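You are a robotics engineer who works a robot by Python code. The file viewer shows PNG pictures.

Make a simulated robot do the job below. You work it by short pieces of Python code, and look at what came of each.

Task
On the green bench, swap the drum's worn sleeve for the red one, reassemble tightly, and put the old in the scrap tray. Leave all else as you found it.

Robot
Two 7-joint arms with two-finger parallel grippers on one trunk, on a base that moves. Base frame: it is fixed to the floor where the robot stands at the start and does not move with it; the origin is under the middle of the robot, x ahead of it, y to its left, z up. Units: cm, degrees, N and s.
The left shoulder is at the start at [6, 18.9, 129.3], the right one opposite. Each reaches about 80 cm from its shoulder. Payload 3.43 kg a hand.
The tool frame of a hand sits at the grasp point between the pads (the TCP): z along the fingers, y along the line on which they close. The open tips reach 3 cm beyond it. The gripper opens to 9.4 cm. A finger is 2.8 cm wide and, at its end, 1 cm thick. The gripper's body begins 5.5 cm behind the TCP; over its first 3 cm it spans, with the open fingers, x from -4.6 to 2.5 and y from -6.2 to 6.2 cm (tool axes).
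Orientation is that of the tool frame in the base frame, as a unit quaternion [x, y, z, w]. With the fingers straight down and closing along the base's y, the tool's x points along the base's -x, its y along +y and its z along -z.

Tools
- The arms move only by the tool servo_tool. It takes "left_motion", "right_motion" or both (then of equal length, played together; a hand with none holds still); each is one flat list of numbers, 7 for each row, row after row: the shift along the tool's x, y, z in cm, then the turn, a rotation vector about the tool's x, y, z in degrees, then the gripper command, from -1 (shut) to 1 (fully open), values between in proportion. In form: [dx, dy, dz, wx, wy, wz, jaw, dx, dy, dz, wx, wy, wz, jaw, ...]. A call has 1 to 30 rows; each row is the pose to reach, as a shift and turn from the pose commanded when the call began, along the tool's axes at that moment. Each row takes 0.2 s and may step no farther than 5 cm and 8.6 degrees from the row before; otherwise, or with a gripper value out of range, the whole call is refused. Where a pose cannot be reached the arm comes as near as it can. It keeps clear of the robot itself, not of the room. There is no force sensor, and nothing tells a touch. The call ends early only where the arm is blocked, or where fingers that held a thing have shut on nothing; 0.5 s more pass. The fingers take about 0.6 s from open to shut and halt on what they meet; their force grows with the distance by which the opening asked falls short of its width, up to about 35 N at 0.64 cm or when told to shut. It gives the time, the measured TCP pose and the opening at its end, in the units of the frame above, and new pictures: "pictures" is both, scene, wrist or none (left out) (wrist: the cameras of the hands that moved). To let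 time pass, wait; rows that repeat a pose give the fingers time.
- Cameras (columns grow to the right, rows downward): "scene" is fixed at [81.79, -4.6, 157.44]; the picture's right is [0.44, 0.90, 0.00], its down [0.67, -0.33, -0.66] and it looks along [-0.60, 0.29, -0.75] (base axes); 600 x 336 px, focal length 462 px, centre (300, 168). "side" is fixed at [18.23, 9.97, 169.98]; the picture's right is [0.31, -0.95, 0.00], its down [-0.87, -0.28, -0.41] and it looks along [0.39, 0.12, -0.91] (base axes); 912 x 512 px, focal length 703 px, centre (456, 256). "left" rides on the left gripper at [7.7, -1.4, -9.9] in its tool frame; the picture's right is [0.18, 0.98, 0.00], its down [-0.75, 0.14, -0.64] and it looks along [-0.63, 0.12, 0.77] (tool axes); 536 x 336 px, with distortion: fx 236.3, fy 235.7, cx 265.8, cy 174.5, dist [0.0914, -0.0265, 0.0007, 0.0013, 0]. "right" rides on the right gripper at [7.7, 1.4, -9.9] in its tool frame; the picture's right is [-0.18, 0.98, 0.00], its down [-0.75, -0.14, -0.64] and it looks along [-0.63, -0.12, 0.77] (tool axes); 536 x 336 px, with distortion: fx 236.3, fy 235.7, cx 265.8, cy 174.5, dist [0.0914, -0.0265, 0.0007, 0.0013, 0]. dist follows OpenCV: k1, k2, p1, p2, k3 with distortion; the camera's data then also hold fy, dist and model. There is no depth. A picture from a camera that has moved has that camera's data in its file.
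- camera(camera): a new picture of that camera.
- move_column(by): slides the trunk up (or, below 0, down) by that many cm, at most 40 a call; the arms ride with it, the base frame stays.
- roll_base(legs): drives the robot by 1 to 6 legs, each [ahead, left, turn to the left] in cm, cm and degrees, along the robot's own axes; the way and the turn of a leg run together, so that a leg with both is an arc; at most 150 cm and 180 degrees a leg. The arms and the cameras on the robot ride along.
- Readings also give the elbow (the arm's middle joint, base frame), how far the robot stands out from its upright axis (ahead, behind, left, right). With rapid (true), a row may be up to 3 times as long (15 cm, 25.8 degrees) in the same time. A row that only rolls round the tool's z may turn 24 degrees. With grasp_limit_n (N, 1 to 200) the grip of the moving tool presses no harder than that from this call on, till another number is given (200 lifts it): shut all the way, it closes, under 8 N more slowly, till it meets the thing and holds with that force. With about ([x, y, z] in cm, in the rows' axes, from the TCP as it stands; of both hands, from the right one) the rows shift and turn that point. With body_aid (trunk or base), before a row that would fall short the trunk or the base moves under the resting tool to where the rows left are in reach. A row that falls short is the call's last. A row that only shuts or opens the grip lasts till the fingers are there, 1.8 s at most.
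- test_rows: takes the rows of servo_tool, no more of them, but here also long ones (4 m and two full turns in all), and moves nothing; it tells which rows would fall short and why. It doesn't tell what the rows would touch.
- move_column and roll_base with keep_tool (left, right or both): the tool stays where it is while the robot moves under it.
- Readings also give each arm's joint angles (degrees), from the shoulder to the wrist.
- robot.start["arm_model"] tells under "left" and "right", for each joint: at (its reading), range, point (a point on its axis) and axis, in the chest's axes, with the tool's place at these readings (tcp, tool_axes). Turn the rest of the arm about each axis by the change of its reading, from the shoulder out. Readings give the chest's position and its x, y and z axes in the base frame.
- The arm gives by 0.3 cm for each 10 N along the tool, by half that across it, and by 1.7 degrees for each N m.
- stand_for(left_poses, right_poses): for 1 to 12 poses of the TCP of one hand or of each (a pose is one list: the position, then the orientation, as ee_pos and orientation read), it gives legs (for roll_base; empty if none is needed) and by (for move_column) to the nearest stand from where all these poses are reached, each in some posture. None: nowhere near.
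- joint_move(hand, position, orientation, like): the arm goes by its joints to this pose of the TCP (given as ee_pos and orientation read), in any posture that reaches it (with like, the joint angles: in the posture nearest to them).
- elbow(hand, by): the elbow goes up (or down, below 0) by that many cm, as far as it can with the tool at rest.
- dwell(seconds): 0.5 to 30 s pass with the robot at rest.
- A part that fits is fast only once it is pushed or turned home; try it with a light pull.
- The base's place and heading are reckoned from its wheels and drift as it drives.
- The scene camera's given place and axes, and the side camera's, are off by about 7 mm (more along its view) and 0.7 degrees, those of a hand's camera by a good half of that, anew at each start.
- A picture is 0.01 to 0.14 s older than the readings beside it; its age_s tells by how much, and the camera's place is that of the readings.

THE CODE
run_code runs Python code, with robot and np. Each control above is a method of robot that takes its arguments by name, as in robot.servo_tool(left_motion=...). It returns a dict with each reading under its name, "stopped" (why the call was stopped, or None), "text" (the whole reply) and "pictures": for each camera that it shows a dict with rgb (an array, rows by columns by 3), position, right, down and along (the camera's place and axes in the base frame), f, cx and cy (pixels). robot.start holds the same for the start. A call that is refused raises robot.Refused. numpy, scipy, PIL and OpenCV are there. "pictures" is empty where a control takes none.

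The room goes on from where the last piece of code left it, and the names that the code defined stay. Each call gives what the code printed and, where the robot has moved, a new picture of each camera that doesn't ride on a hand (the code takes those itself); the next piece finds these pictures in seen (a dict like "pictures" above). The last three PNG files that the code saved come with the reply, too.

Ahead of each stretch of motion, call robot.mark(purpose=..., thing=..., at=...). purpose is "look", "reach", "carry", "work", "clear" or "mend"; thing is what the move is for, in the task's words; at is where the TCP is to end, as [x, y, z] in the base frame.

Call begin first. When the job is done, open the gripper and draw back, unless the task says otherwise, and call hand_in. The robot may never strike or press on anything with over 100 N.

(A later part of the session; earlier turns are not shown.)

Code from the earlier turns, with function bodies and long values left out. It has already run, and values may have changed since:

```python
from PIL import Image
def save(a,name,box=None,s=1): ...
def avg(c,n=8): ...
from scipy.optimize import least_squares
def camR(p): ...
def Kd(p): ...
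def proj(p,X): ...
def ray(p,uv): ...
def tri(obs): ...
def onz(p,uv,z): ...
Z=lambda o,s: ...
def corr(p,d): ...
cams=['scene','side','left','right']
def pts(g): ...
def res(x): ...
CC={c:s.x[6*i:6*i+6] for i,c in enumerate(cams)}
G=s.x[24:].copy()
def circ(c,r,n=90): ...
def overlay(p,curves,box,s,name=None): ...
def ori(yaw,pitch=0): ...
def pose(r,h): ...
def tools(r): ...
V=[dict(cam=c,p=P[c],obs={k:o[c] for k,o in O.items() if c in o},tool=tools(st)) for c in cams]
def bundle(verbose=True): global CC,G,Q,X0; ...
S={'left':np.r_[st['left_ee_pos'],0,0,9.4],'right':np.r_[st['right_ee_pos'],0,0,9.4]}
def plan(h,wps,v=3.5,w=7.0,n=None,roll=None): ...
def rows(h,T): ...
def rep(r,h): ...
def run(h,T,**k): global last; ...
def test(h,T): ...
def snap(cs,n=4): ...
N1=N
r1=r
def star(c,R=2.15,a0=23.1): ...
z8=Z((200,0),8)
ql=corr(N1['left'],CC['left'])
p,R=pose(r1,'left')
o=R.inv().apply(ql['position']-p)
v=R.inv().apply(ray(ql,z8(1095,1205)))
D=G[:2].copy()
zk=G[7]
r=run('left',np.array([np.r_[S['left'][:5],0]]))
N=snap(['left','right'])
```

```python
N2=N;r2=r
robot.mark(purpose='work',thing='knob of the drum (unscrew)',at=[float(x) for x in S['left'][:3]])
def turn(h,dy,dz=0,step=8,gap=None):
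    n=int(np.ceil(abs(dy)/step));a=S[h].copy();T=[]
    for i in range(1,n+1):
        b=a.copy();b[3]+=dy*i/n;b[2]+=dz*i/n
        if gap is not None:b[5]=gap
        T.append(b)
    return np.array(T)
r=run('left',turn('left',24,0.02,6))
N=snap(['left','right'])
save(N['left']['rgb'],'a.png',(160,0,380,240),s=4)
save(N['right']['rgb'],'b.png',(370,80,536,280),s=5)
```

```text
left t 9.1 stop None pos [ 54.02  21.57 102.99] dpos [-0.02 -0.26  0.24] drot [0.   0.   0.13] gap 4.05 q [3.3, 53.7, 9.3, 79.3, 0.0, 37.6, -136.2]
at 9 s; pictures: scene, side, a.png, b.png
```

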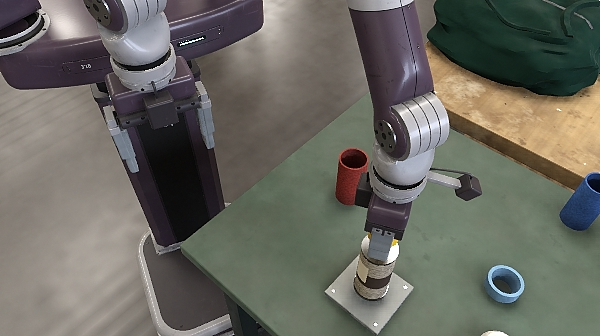

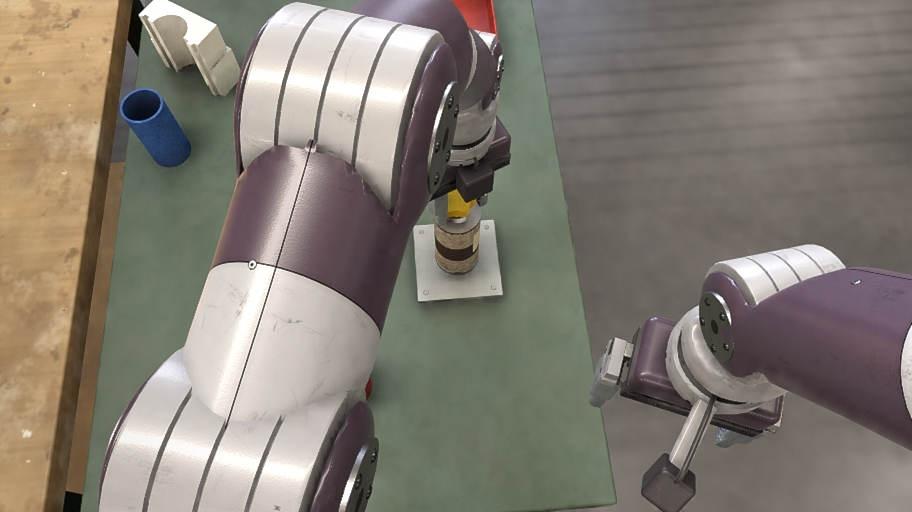

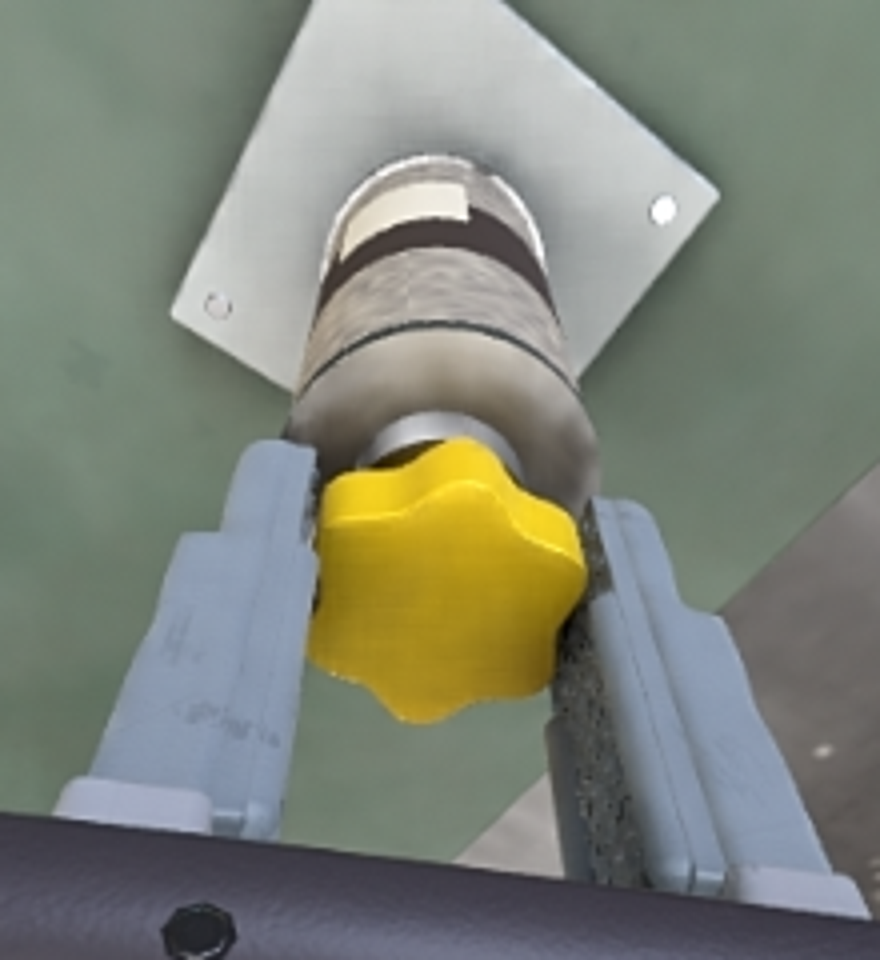

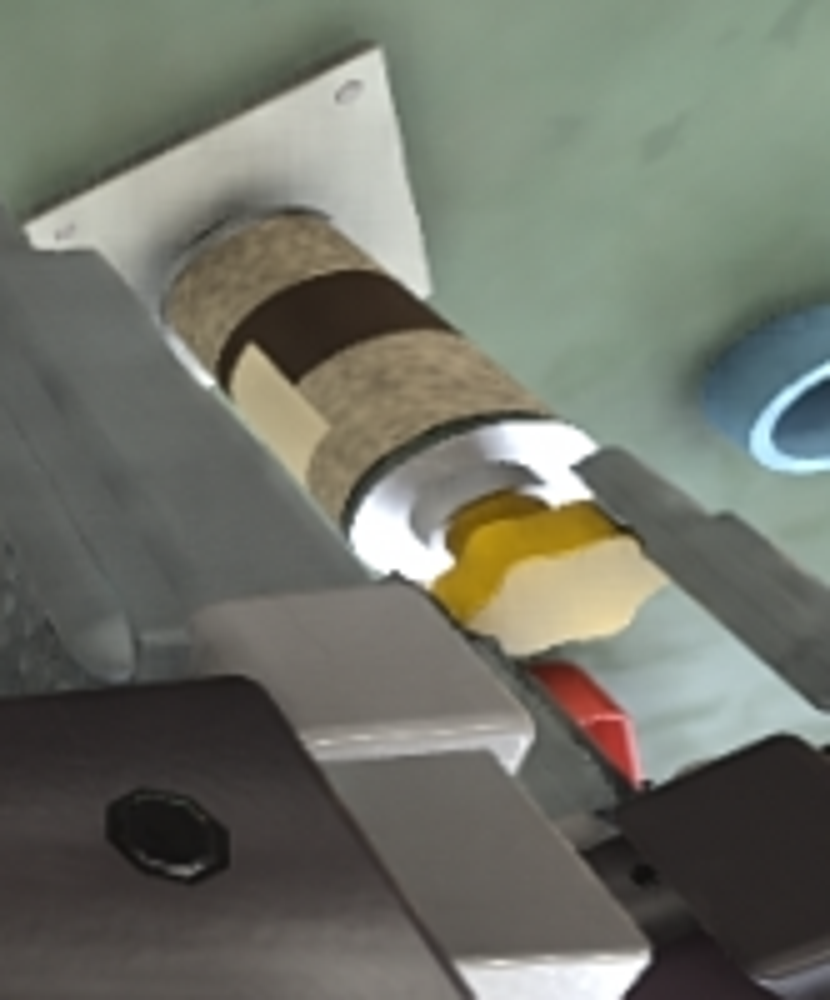

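```python
try:
    r=run('left',turn('left',276,0.25,20))
except robot.Refused as e:
    print(e)
N=snap(['left','right'])
save(N['left']['rgb'],'a.png',(160,0,380,240),s=4)
save(N['right']['rgb'],'b.png',(370,80,536,280),s=5)
save(N['left']['rgb'],'c.png',s=2)
```

```text
left t 12.3 stop None pos [ 53.86  21.76 103.08] dpos [-0.18 -0.07  0.08] drot [-0.   -0.    0.06] gap 4.05 q [3.3, 51.9, 12.9, 76.9, -0.1, 38.3, 139.9]
at 12 s; pictures: scene, side, a.png, b.png, c.png
```

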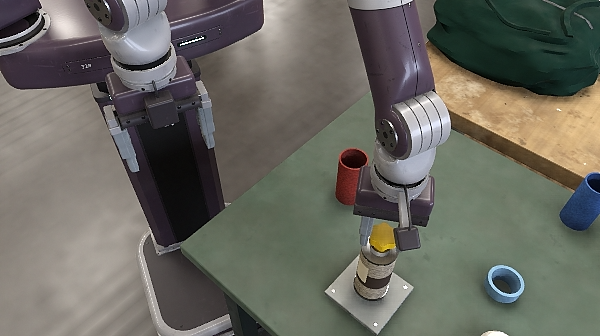

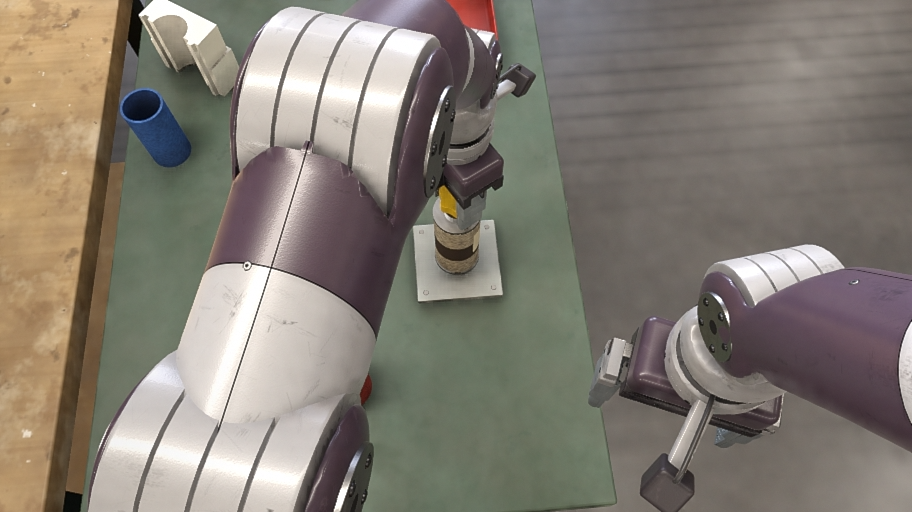

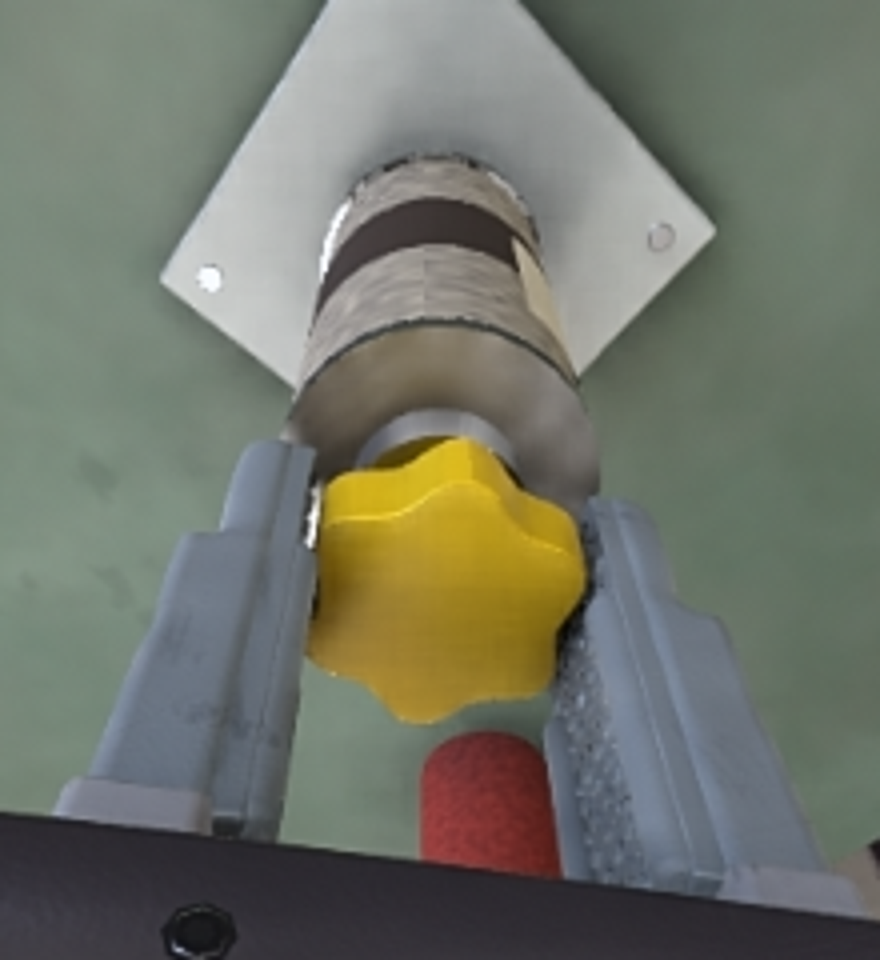

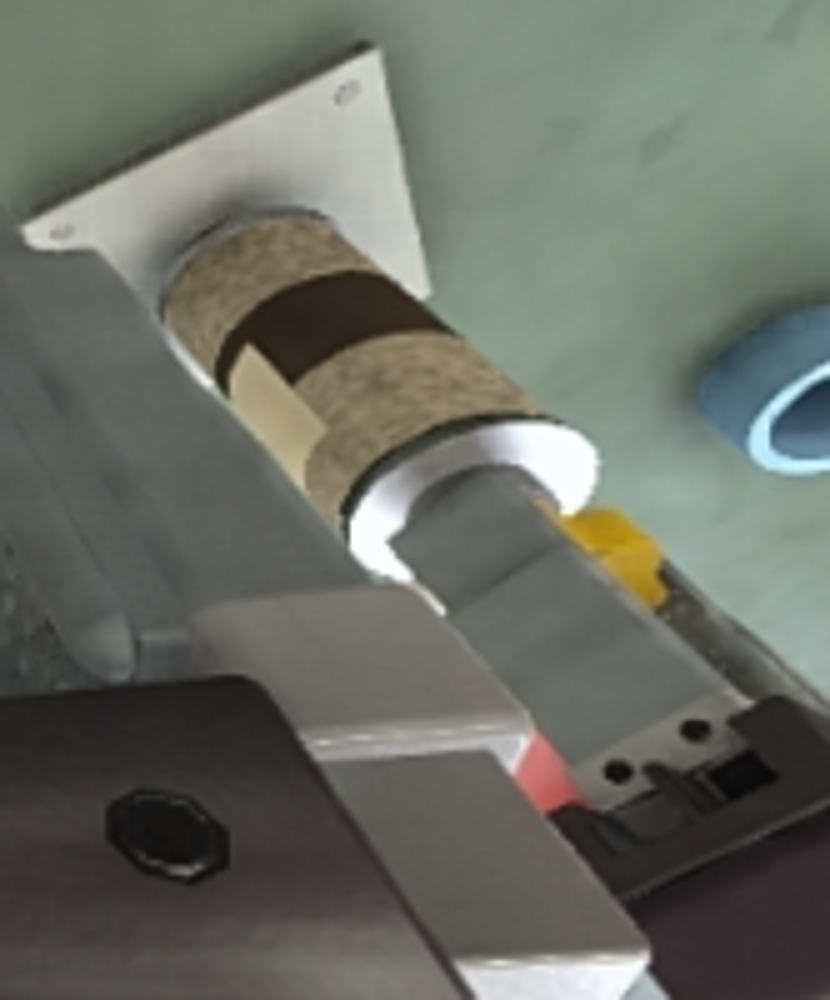

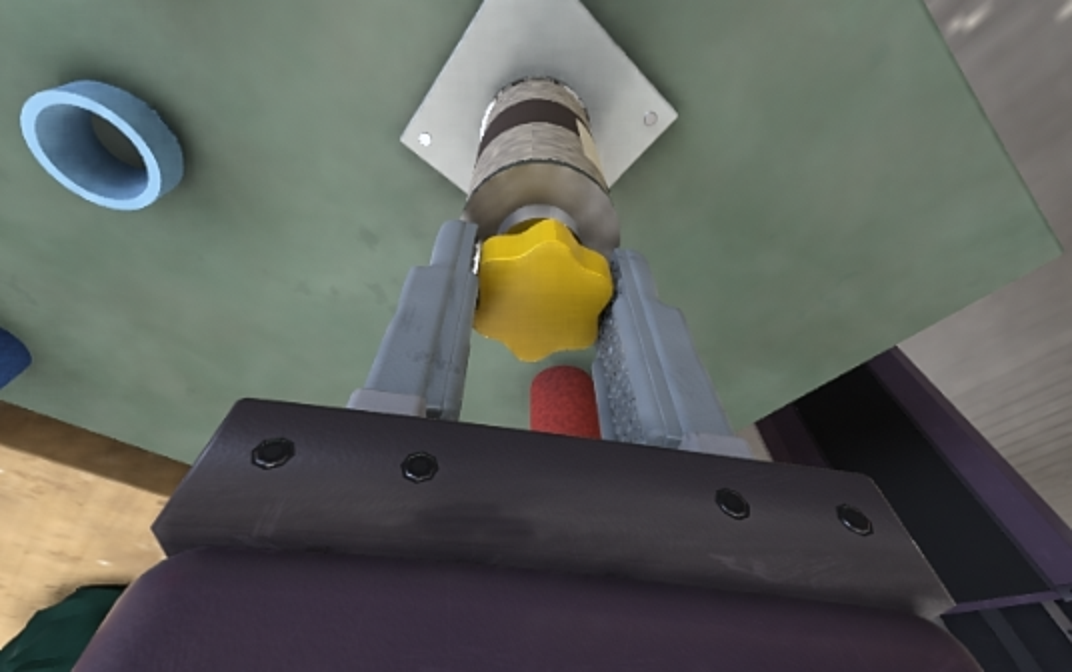

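```python
def regrip(h,yaw,z,open_gap=5.8,xy=None):
    a=S[h].copy();a[5]=open_gap;T=[a.copy()]
    n=int(np.ceil(abs(yaw-a[3])/23))
    for i in range(1,n+1):
        b=a.copy();b[3]+=(yaw-a[3])*i/n;b[2]+=(z-a[2])*i/n
        if xy is not None:b[:2]+=(np.array(xy)-a[:2])*i/n
        T.append(b)
    run(h,np.array(T))
    return run(h,np.array([np.r_[S[h][:5],0]]))
N3=N;r3=r
r=regrip('left',-157,102.7)
Na=snap(['left','right']);ra=r
r=run('left',turn('left',300,0.45,20))
N=snap(['left','right'])
def pair(ims,box,s,name):
    L=[Image.fromarray(np.asarray(a).astype(np.uint8)).crop(box) for a in ims];L=[i.resize((int(i.width*s),int(i.height*s)),Image.BICUBIC) for i in L]
    Image.fromarray(np.hstack([np.array(i) for i in L])).save(name)
pair([Na['left']['rgb'],N['left']['rgb']],(190,0,350,200),4.5,'a.png')
pair([Na['right']['rgb'],N['right']['rgb']],(400,130,536,240),5,'b.png')
```

```text
left t 16.0 stop None pos [ 53.98  21.63 102.77] dpos [-0.06 -0.2   0.07] drot [-0.14  0.09 -0.16] gap 5.87 q [3.4, 53.3, 11.4, 77.3, 0.2, 38.1, -160.7]
left t 16.9 stop None pos [ 53.97  21.63 102.76] dpos [-0.07 -0.2   0.06] drot [ 0.25 -0.07 -0.16] gap 4.09 q [3.2, 53.1, 11.5, 77.5, -0.4, 37.7, -160.1]
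left t 20.5 stop None pos [ 53.92  21.67 102.88] dpos [-0.12 -0.16 -0.27] drot [-0.07 -0.22  0.02] gap 4.09 q [3.4, 53.8, 9.0, 80.1, 0.0, 36.7, 139.7]
at 20 s; pictures: scene, side, a.png, b.png
```

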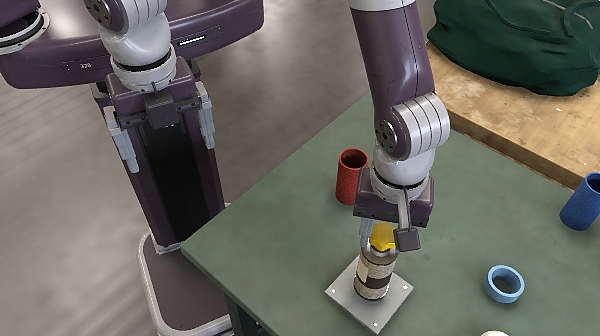

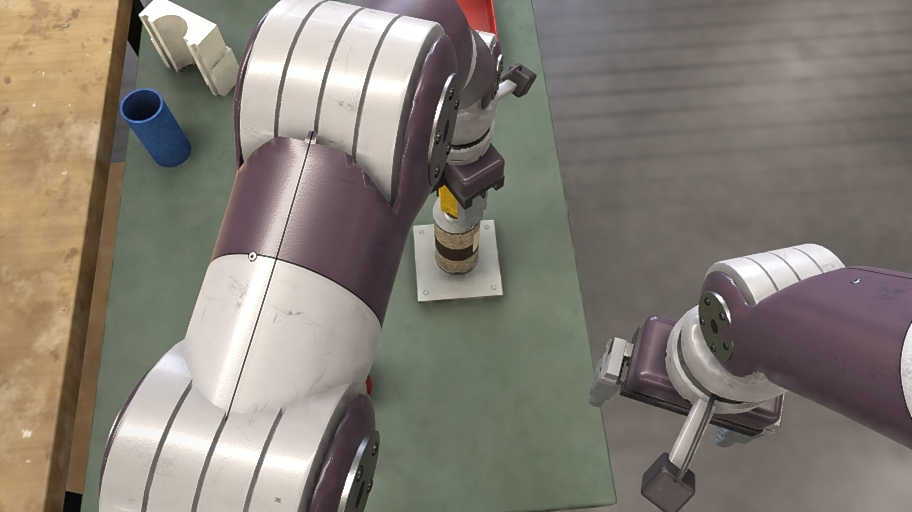

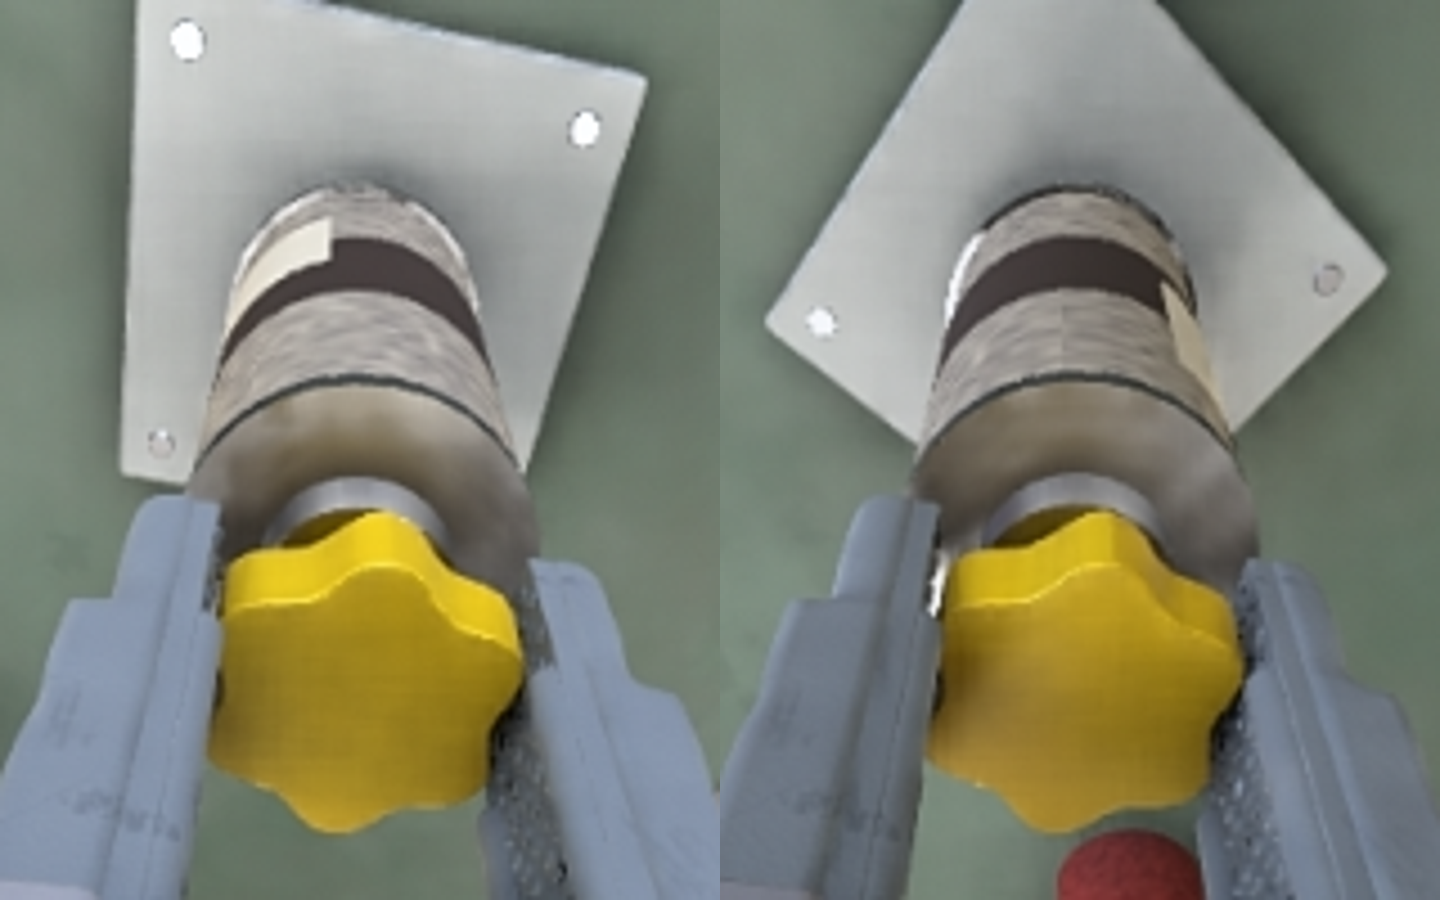

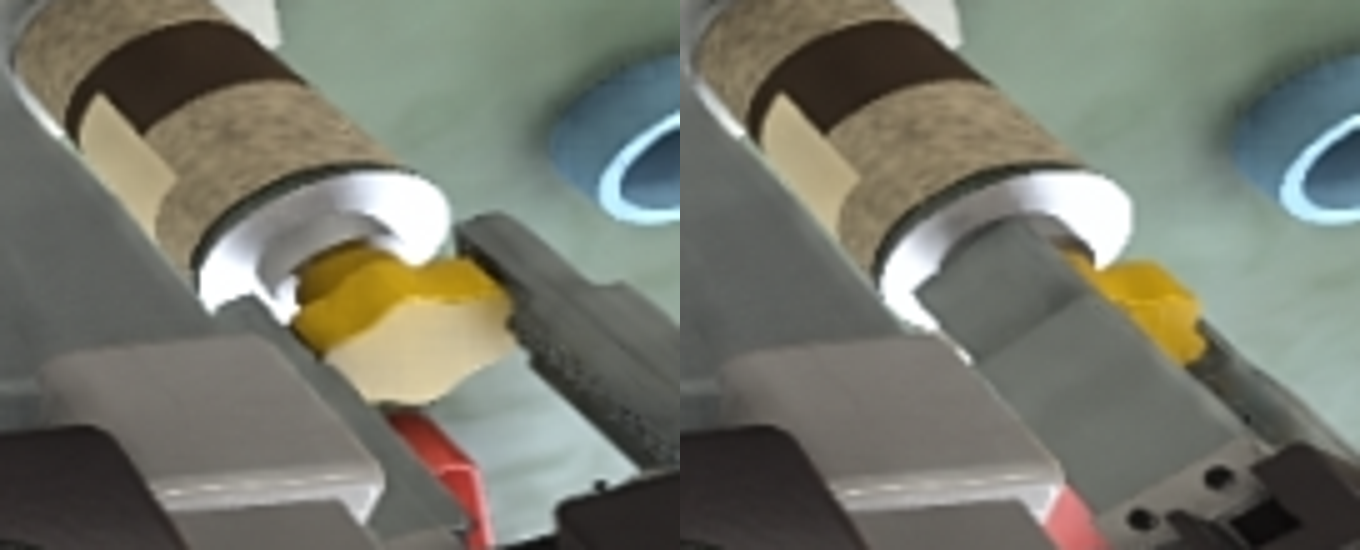

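```python
r=regrip('left',-157,102.85,xy=(54.02,21.83))
Na=snap(['left','right']);ra=r
r=run('left',turn('left',300,0.5,20))
N=snap(['left','right'])
pair([Na['left']['rgb'],N['left']['rgb']],(190,0,350,200),4.5,'a.png')
pair([Na['right']['rgb'],N['right']['rgb']],(400,130,536,240),5,'b.png')
```

```text
left t 24.2 stop None pos [ 53.98  21.76 102.9 ] dpos [-0.04 -0.07  0.05] drot [-0.05  0.22 -0.4 ] gap 5.85 q [3.3, 52.4, 12.8, 76.9, -0.1, 37.9, -160.6]
left t 24.9 stop None pos [ 54.03  21.73 102.9 ] dpos [ 0.01 -0.1   0.05] drot [ 0.07  0.25 -0.04] gap 4.08 q [3.3, 52.5, 12.7, 76.8, -0.1, 38.1, -160.2]
left t 28.4 stop None pos [ 53.89  21.77 103.17] dpos [-0.13 -0.06 -0.18] drot [0.07 0.22 0.28] gap 4.08 q [3.3, 53.8, 9.5, 79.4, -0.2, 37.3, 140.1]
at 28 s; pictures: scene, side, a.png, b.png
```

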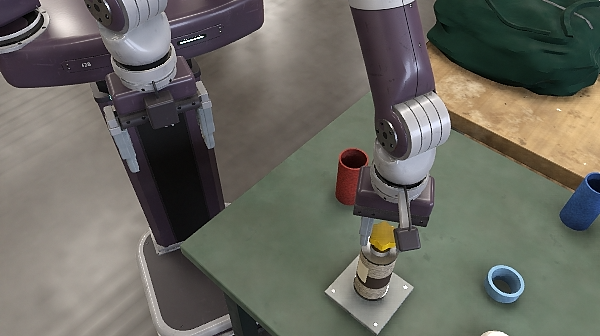

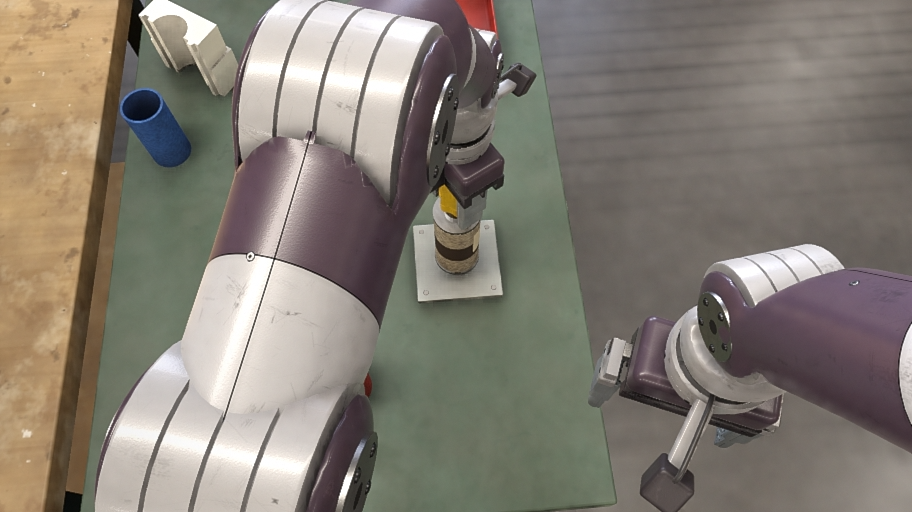

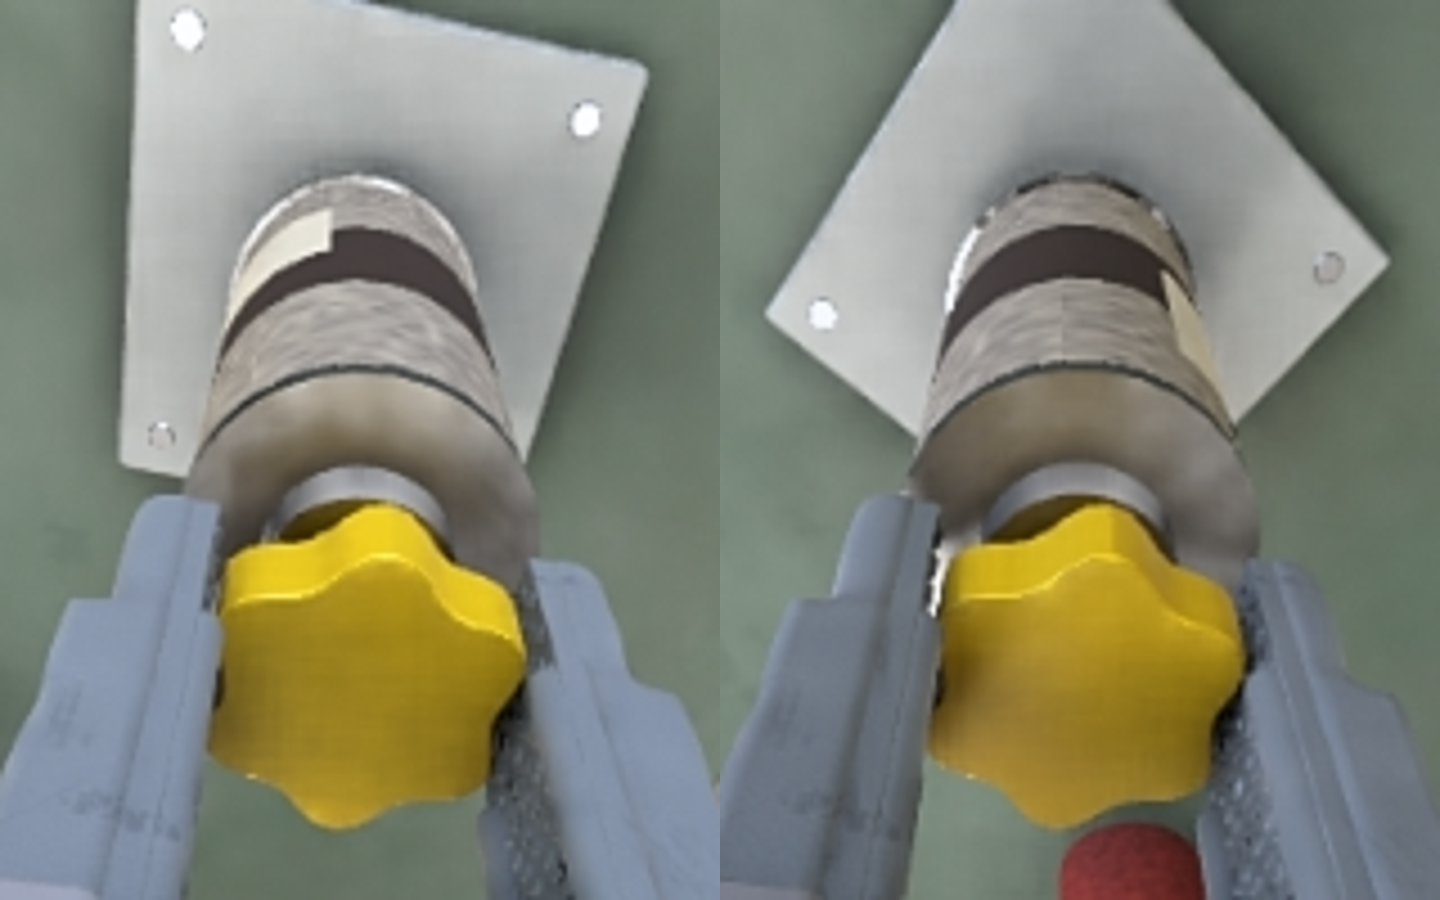

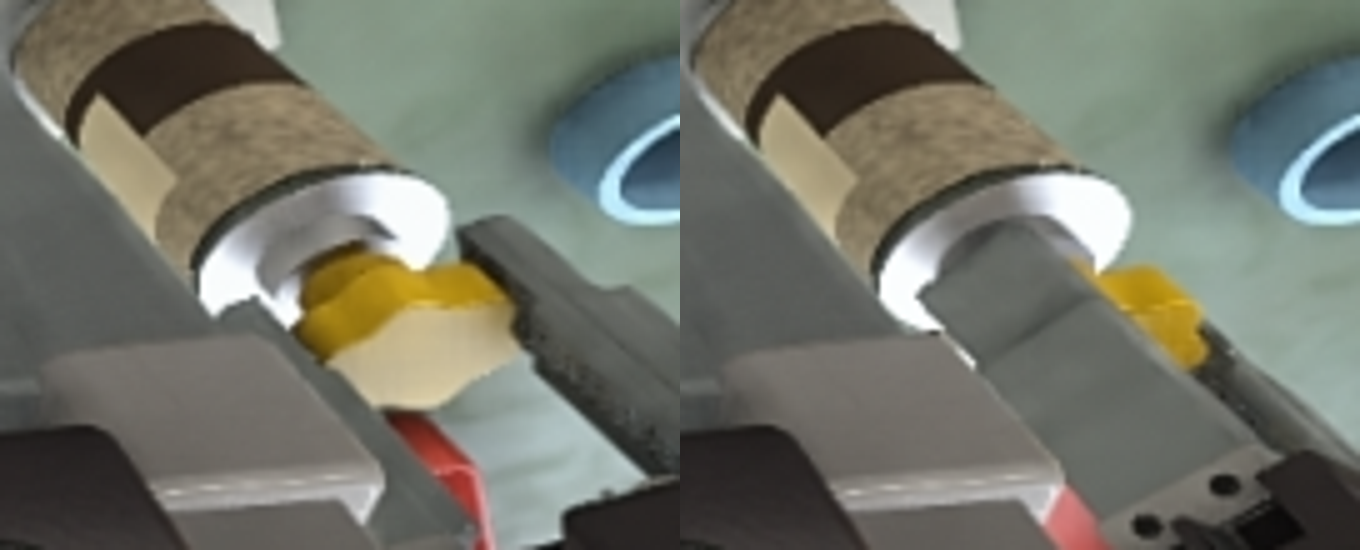

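```python
from scipy.ndimage import map_coordinates, gaussian_filter
def plate_pose(p,cam='left',show=None):
    q=corr(p,CC[cam]);im=p['rgb'].astype(float);g=gaussian_filter(im[...,2],0.6)
    Pn=pts(G);E=[]
    for a,b in ['AB','BC','CD','DA']:
        for t in np.linspace(.06,.94,40):
            X=Pn[a]*(1-t)+Pn[b]*t;u=proj(q,X)[0];tg=proj(q,X+.01*(Pn[b]-Pn[a]))[0]-u;tg/=np.linalg.norm(tg);n=np.array([-tg[1],tg[0]])
            if n@(u-proj(q,[G[0],G[1],G[2]])[0])<0:n=-n
            ss=np.arange(-5,5.01,.25);L=u+ss[:,None]*n
            if L.min()<1 or L[:,0].max()>im.shape[1]-2 or L[:,1].max()>im.shape[0]-2: continue
            o=im[int(L[-1,1]),int(L[-1,0])];i=im[int(L[0,1]),int(L[0,0])]
            if not(o[1]>o[0]+6 and o[1]>o[2]+4 and i[2]>o[2]+35 and np.ptp(i)<20): continue
            pr=-np.gradient(map_coordinates(g,[L[:,1]-.5,L[:,0]-.5],order=3));k=pr.argmax()
            w=np.clip(pr-pr[k]*.4,0,None);E.append((X,u+n*(w@ss/w.sum()),n))
    X=np.array([e[0] for e in E]);U=np.array([e[1] for e in E]);Nn=np.array([e[2] for e in E])
    f=lambda d:((proj(q,X-d)-U)*Nn).sum(1)
    s=least_squares(f,np.zeros(3),loss='soft_l1',f_scale=.3)
    return s.x,len(E),s.fun.std()
for nm,n_,r_ in [('s1 start',N2,r2),('s1 end',N3,r3),('s3 start',Na,ra),('s3 end',N,r)]:
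    d,n,e=plate_pose(n_['left']);print(nm,np.array(r_['left_ee_pos'])+d,n,round(e,2))
```

```text
s1 start [ 53.85  21.48 102.99] 89 0.12
s1 end [ 53.82  21.79 103.04] 90 0.1
s3 start [ 54.    21.74 102.83] 86 0.13
s3 end [ 53.74  21.84 103.09] 92 0.14
at 28 s; pictures: none, as the robot has not moved
```

```python
def rel(h,dx=0,dy=0,dz=0,dyaw=0,gap=None):
    a=S[h].copy();a[:4]+=[dx,dy,dz,dyaw]
    if gap is not None:a[5]=gap
    return a
N4=N;r4=r
robot.mark(purpose='work',thing='knob of the drum (lift off)',at=[54.0,21.8,103.8])
r=run('left',np.array([rel('left',dz=.2),rel('left',dz=.4)]))
N=snap(['left','right']);print(np.array(r['left_ee_pos'])+plate_pose(N['left'])[0])
pair([N4['left']['rgb'],N['left']['rgb']],(190,0,350,200),4.5,'a.png')
pair([N4['right']['rgb'],N['right']['rgb']],(400,130,536,240),5,'b.png')
```

```text
left t 29.0 stop None pos [ 53.89  21.77 103.18] dpos [-0.13 -0.06 -0.57] drot [0.07 0.22 0.28] gap 4.08 q [3.2, 53.3, 9.6, 79.8, -0.3, 37.1, 140.3]
[ 53.74  21.84 103.07]
at 29 s; pictures: scene, side, a.png, b.png
```

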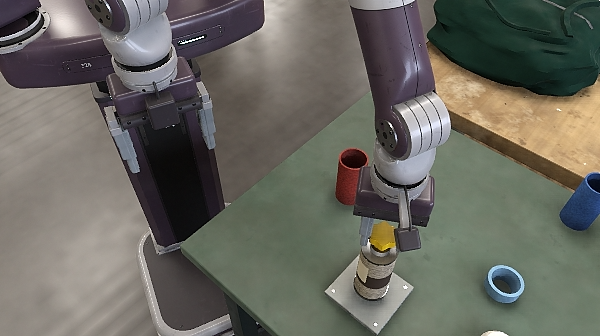

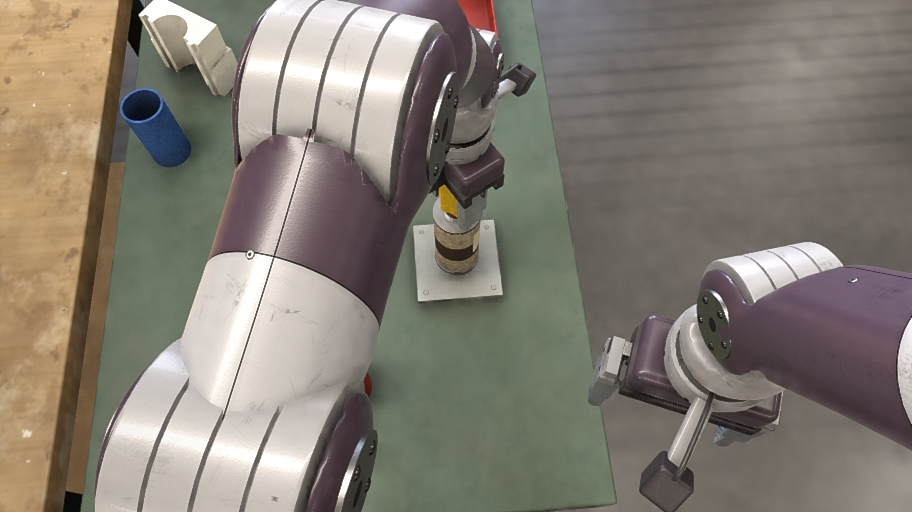

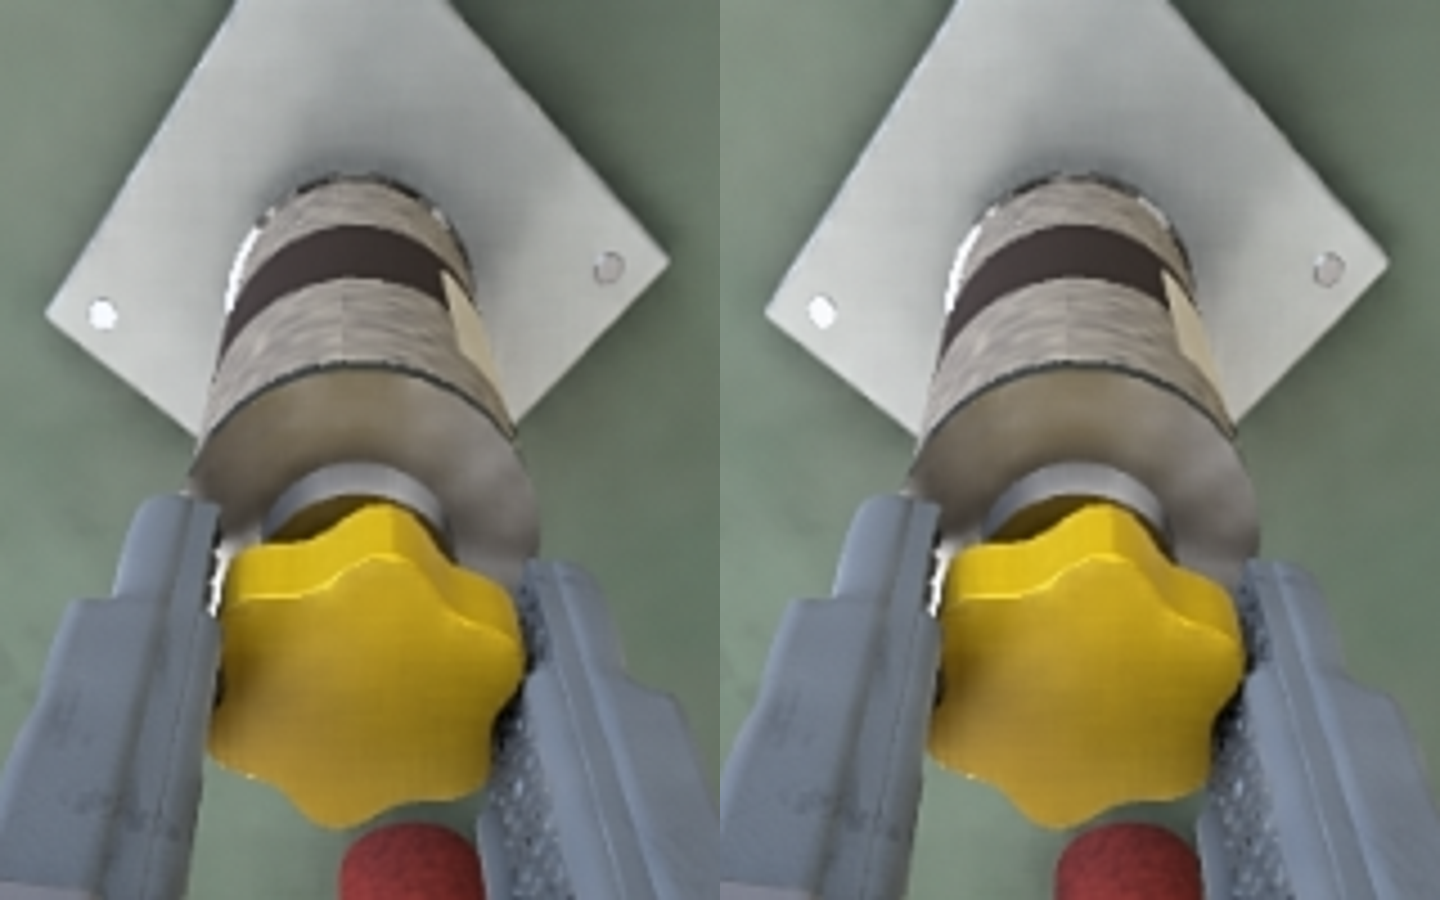

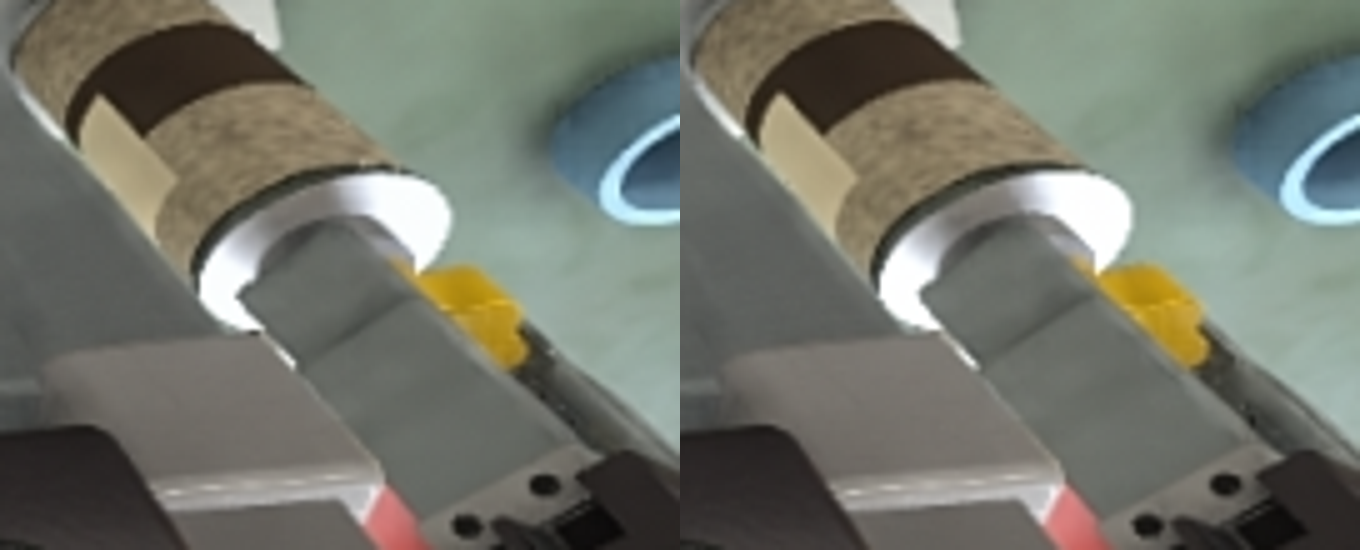

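```python
def regrip(h,yaw,z,open_gap=5.8,xy=None,ease=0):
    a=S[h].copy();T=[]
    if ease: a[2]+=ease;T.append(a.copy())
    a[5]=open_gap;T.append(a.copy())
    n=int(np.ceil(abs(yaw-a[3])/23))
    for i in range(1,n+1):
        b=a.copy();b[3]+=(yaw-a[3])*i/n;b[2]+=(z-a[2])*i/n
        if xy is not None:b[:2]+=(np.array(xy)-a[:2])*i/n
        T.append(b)
    run(h,np.array(T))
    return run(h,np.array([np.r_[S[h][:5],0]]))
robot.mark(purpose='work',thing='knob of the drum (unscrew)',at=[54.0,21.8,103.7])
r=regrip('left',-157,103.0,xy=(54.0,21.83),ease=-.55)
Na=snap(['left','right']);ra=r
r=run('left',turn('left',300,0.7,20))
N=snap(['left','right'])
print(np.array(ra['left_ee_pos'])+plate_pose(Na['left'])[0],np.array(r['left_ee_pos'])+plate_pose(N['left'])[0])
pair([Na['left']['rgb'],N['left']['rgb']],(190,0,350,200),4.5,'a.png')
pair([Na['right']['rgb'],N['right']['rgb']],(400,130,536,240),5,'b.png')
```

```text
left t 32.9 stop None pos [ 53.87  21.83 103.25] dpos [-0.13  0.    0.25] drot [ 0.    0.   -0.16] gap 5.84 q [3.4, 51.8, 13.4, 76.9, 0.0, 37.8, -160.6]
left t 33.8 stop None pos [ 53.94  21.72 103.16] dpos [-0.06 -0.11  0.16] drot [-0.11 -0.02 -0.16] gap 4.04 q [3.4, 51.9, 13.4, 76.9, 0.3, 37.7, -160.9]
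left t 37.2 stop None pos [ 53.89  21.72 103.28] dpos [-0.11 -0.11 -0.42] drot [-0.04  0.25 -0.09] gap 4.04 q [3.4, 52.6, 11.6, 78.0, 0.1, 37.7, 139.5]
[ 53.97  21.79 103.11] [ 53.91  21.64 103.22]
at 37 s; pictures: scene, side, a.png, b.png
```

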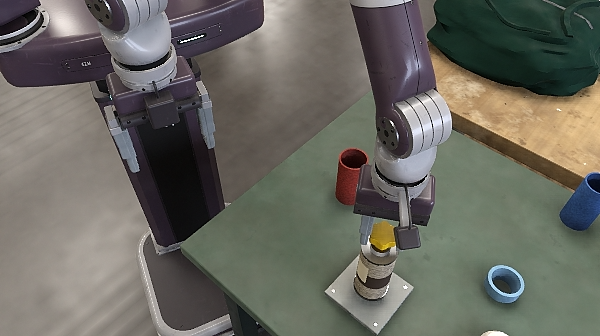

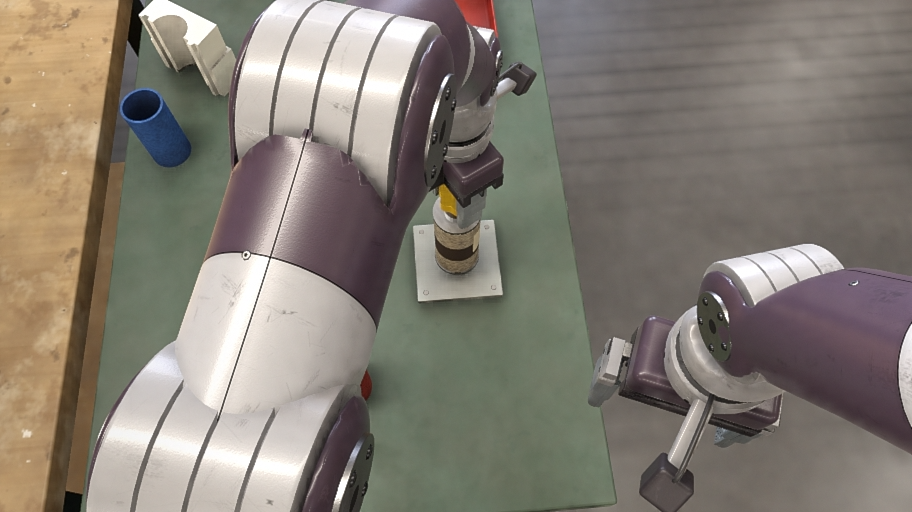

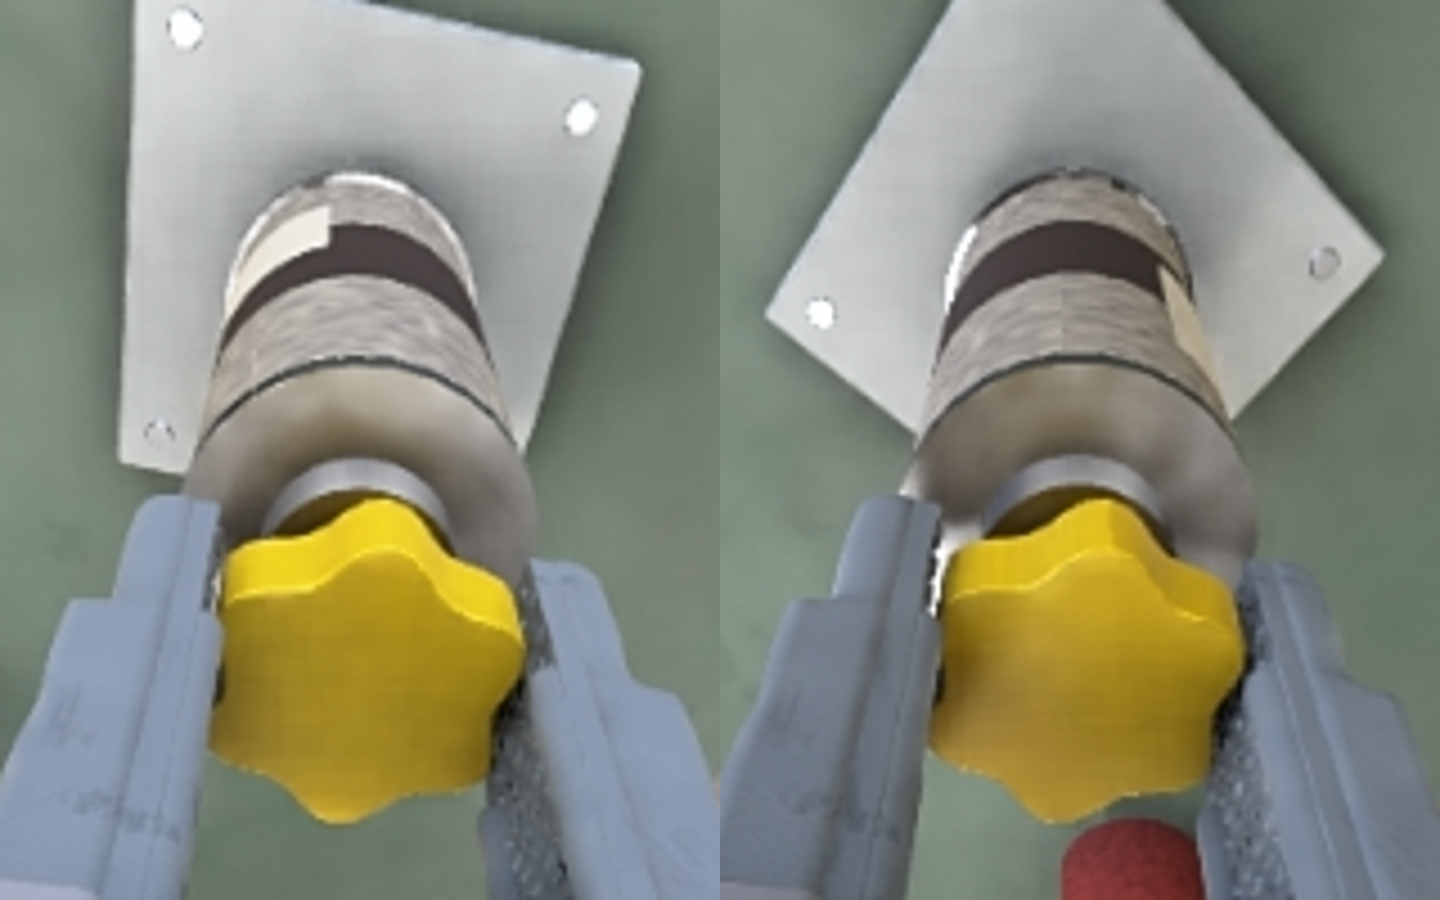

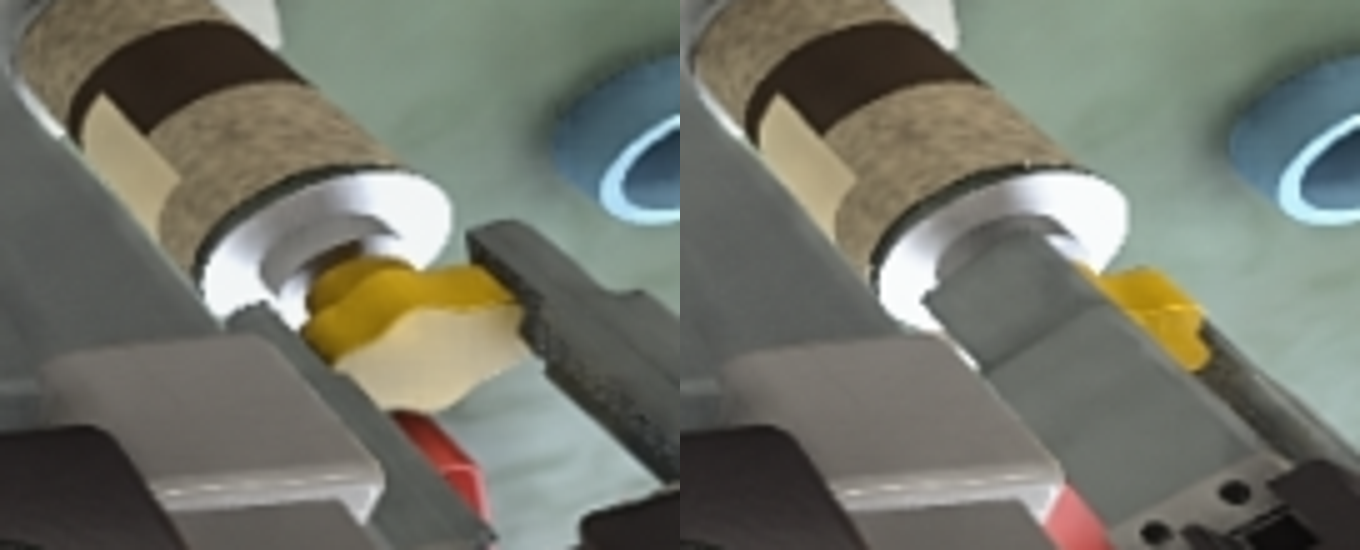

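```python
strokes=4
for i in range(2):
    r=regrip('left',-157,102.6+.125*strokes,xy=(54.02,21.83),ease=-.45)
    Na=snap(['left','right']);ra=r
    r=run('left',turn('left',300,0.7,20));strokes+=1
    N=snap(['left','right'])
    rise=r['left_ee_pos'][2]-ra['left_ee_pos'][2]
    print(strokes,rise,np.array(ra['left_ee_pos'])+plate_pose(Na['left'])[0],np.array(r['left_ee_pos'])+plate_pose(N['left'])[0])
    if rise>.35: break
pair([Na['left']['rgb'],N['left']['rgb']],(190,0,350,200),4.5,'a.png')
pair([Na['right']['rgb'],N['right']['rgb']],(400,130,536,240),5,'b.png')
```

```text
left t 41.1 stop None pos [ 53.81  21.73 103.35] dpos [-0.21 -0.1   0.25] drot [ 0.07 -0.34 -0.27] gap 5.84 q [3.4, 51.1, 15.0, 75.8, 0.1, 37.8, -160.9]
left t 42.2 stop None pos [ 53.93  21.64 103.46] dpos [-0.09 -0.19  0.36] drot [-0.2  -0.16 -0.16] gap 4.07 q [3.5, 51.1, 15.1, 75.8, 0.5, 37.8, -161.0]
left t 45.7 stop None pos [ 53.96  21.7  104.07] dpos [-0.06 -0.13  0.27] drot [ 0.29  0.14 -0.3 ] gap 4.07 q [3.3, 51.6, 13.0, 76.8, -0.4, 38.6, 139.8]
5 0.6099999999999994 [ 53.92  21.6  103.26] [ 53.86  21.78 104.02]
at 46 s; pictures: scene, side, a.png, b.png
```

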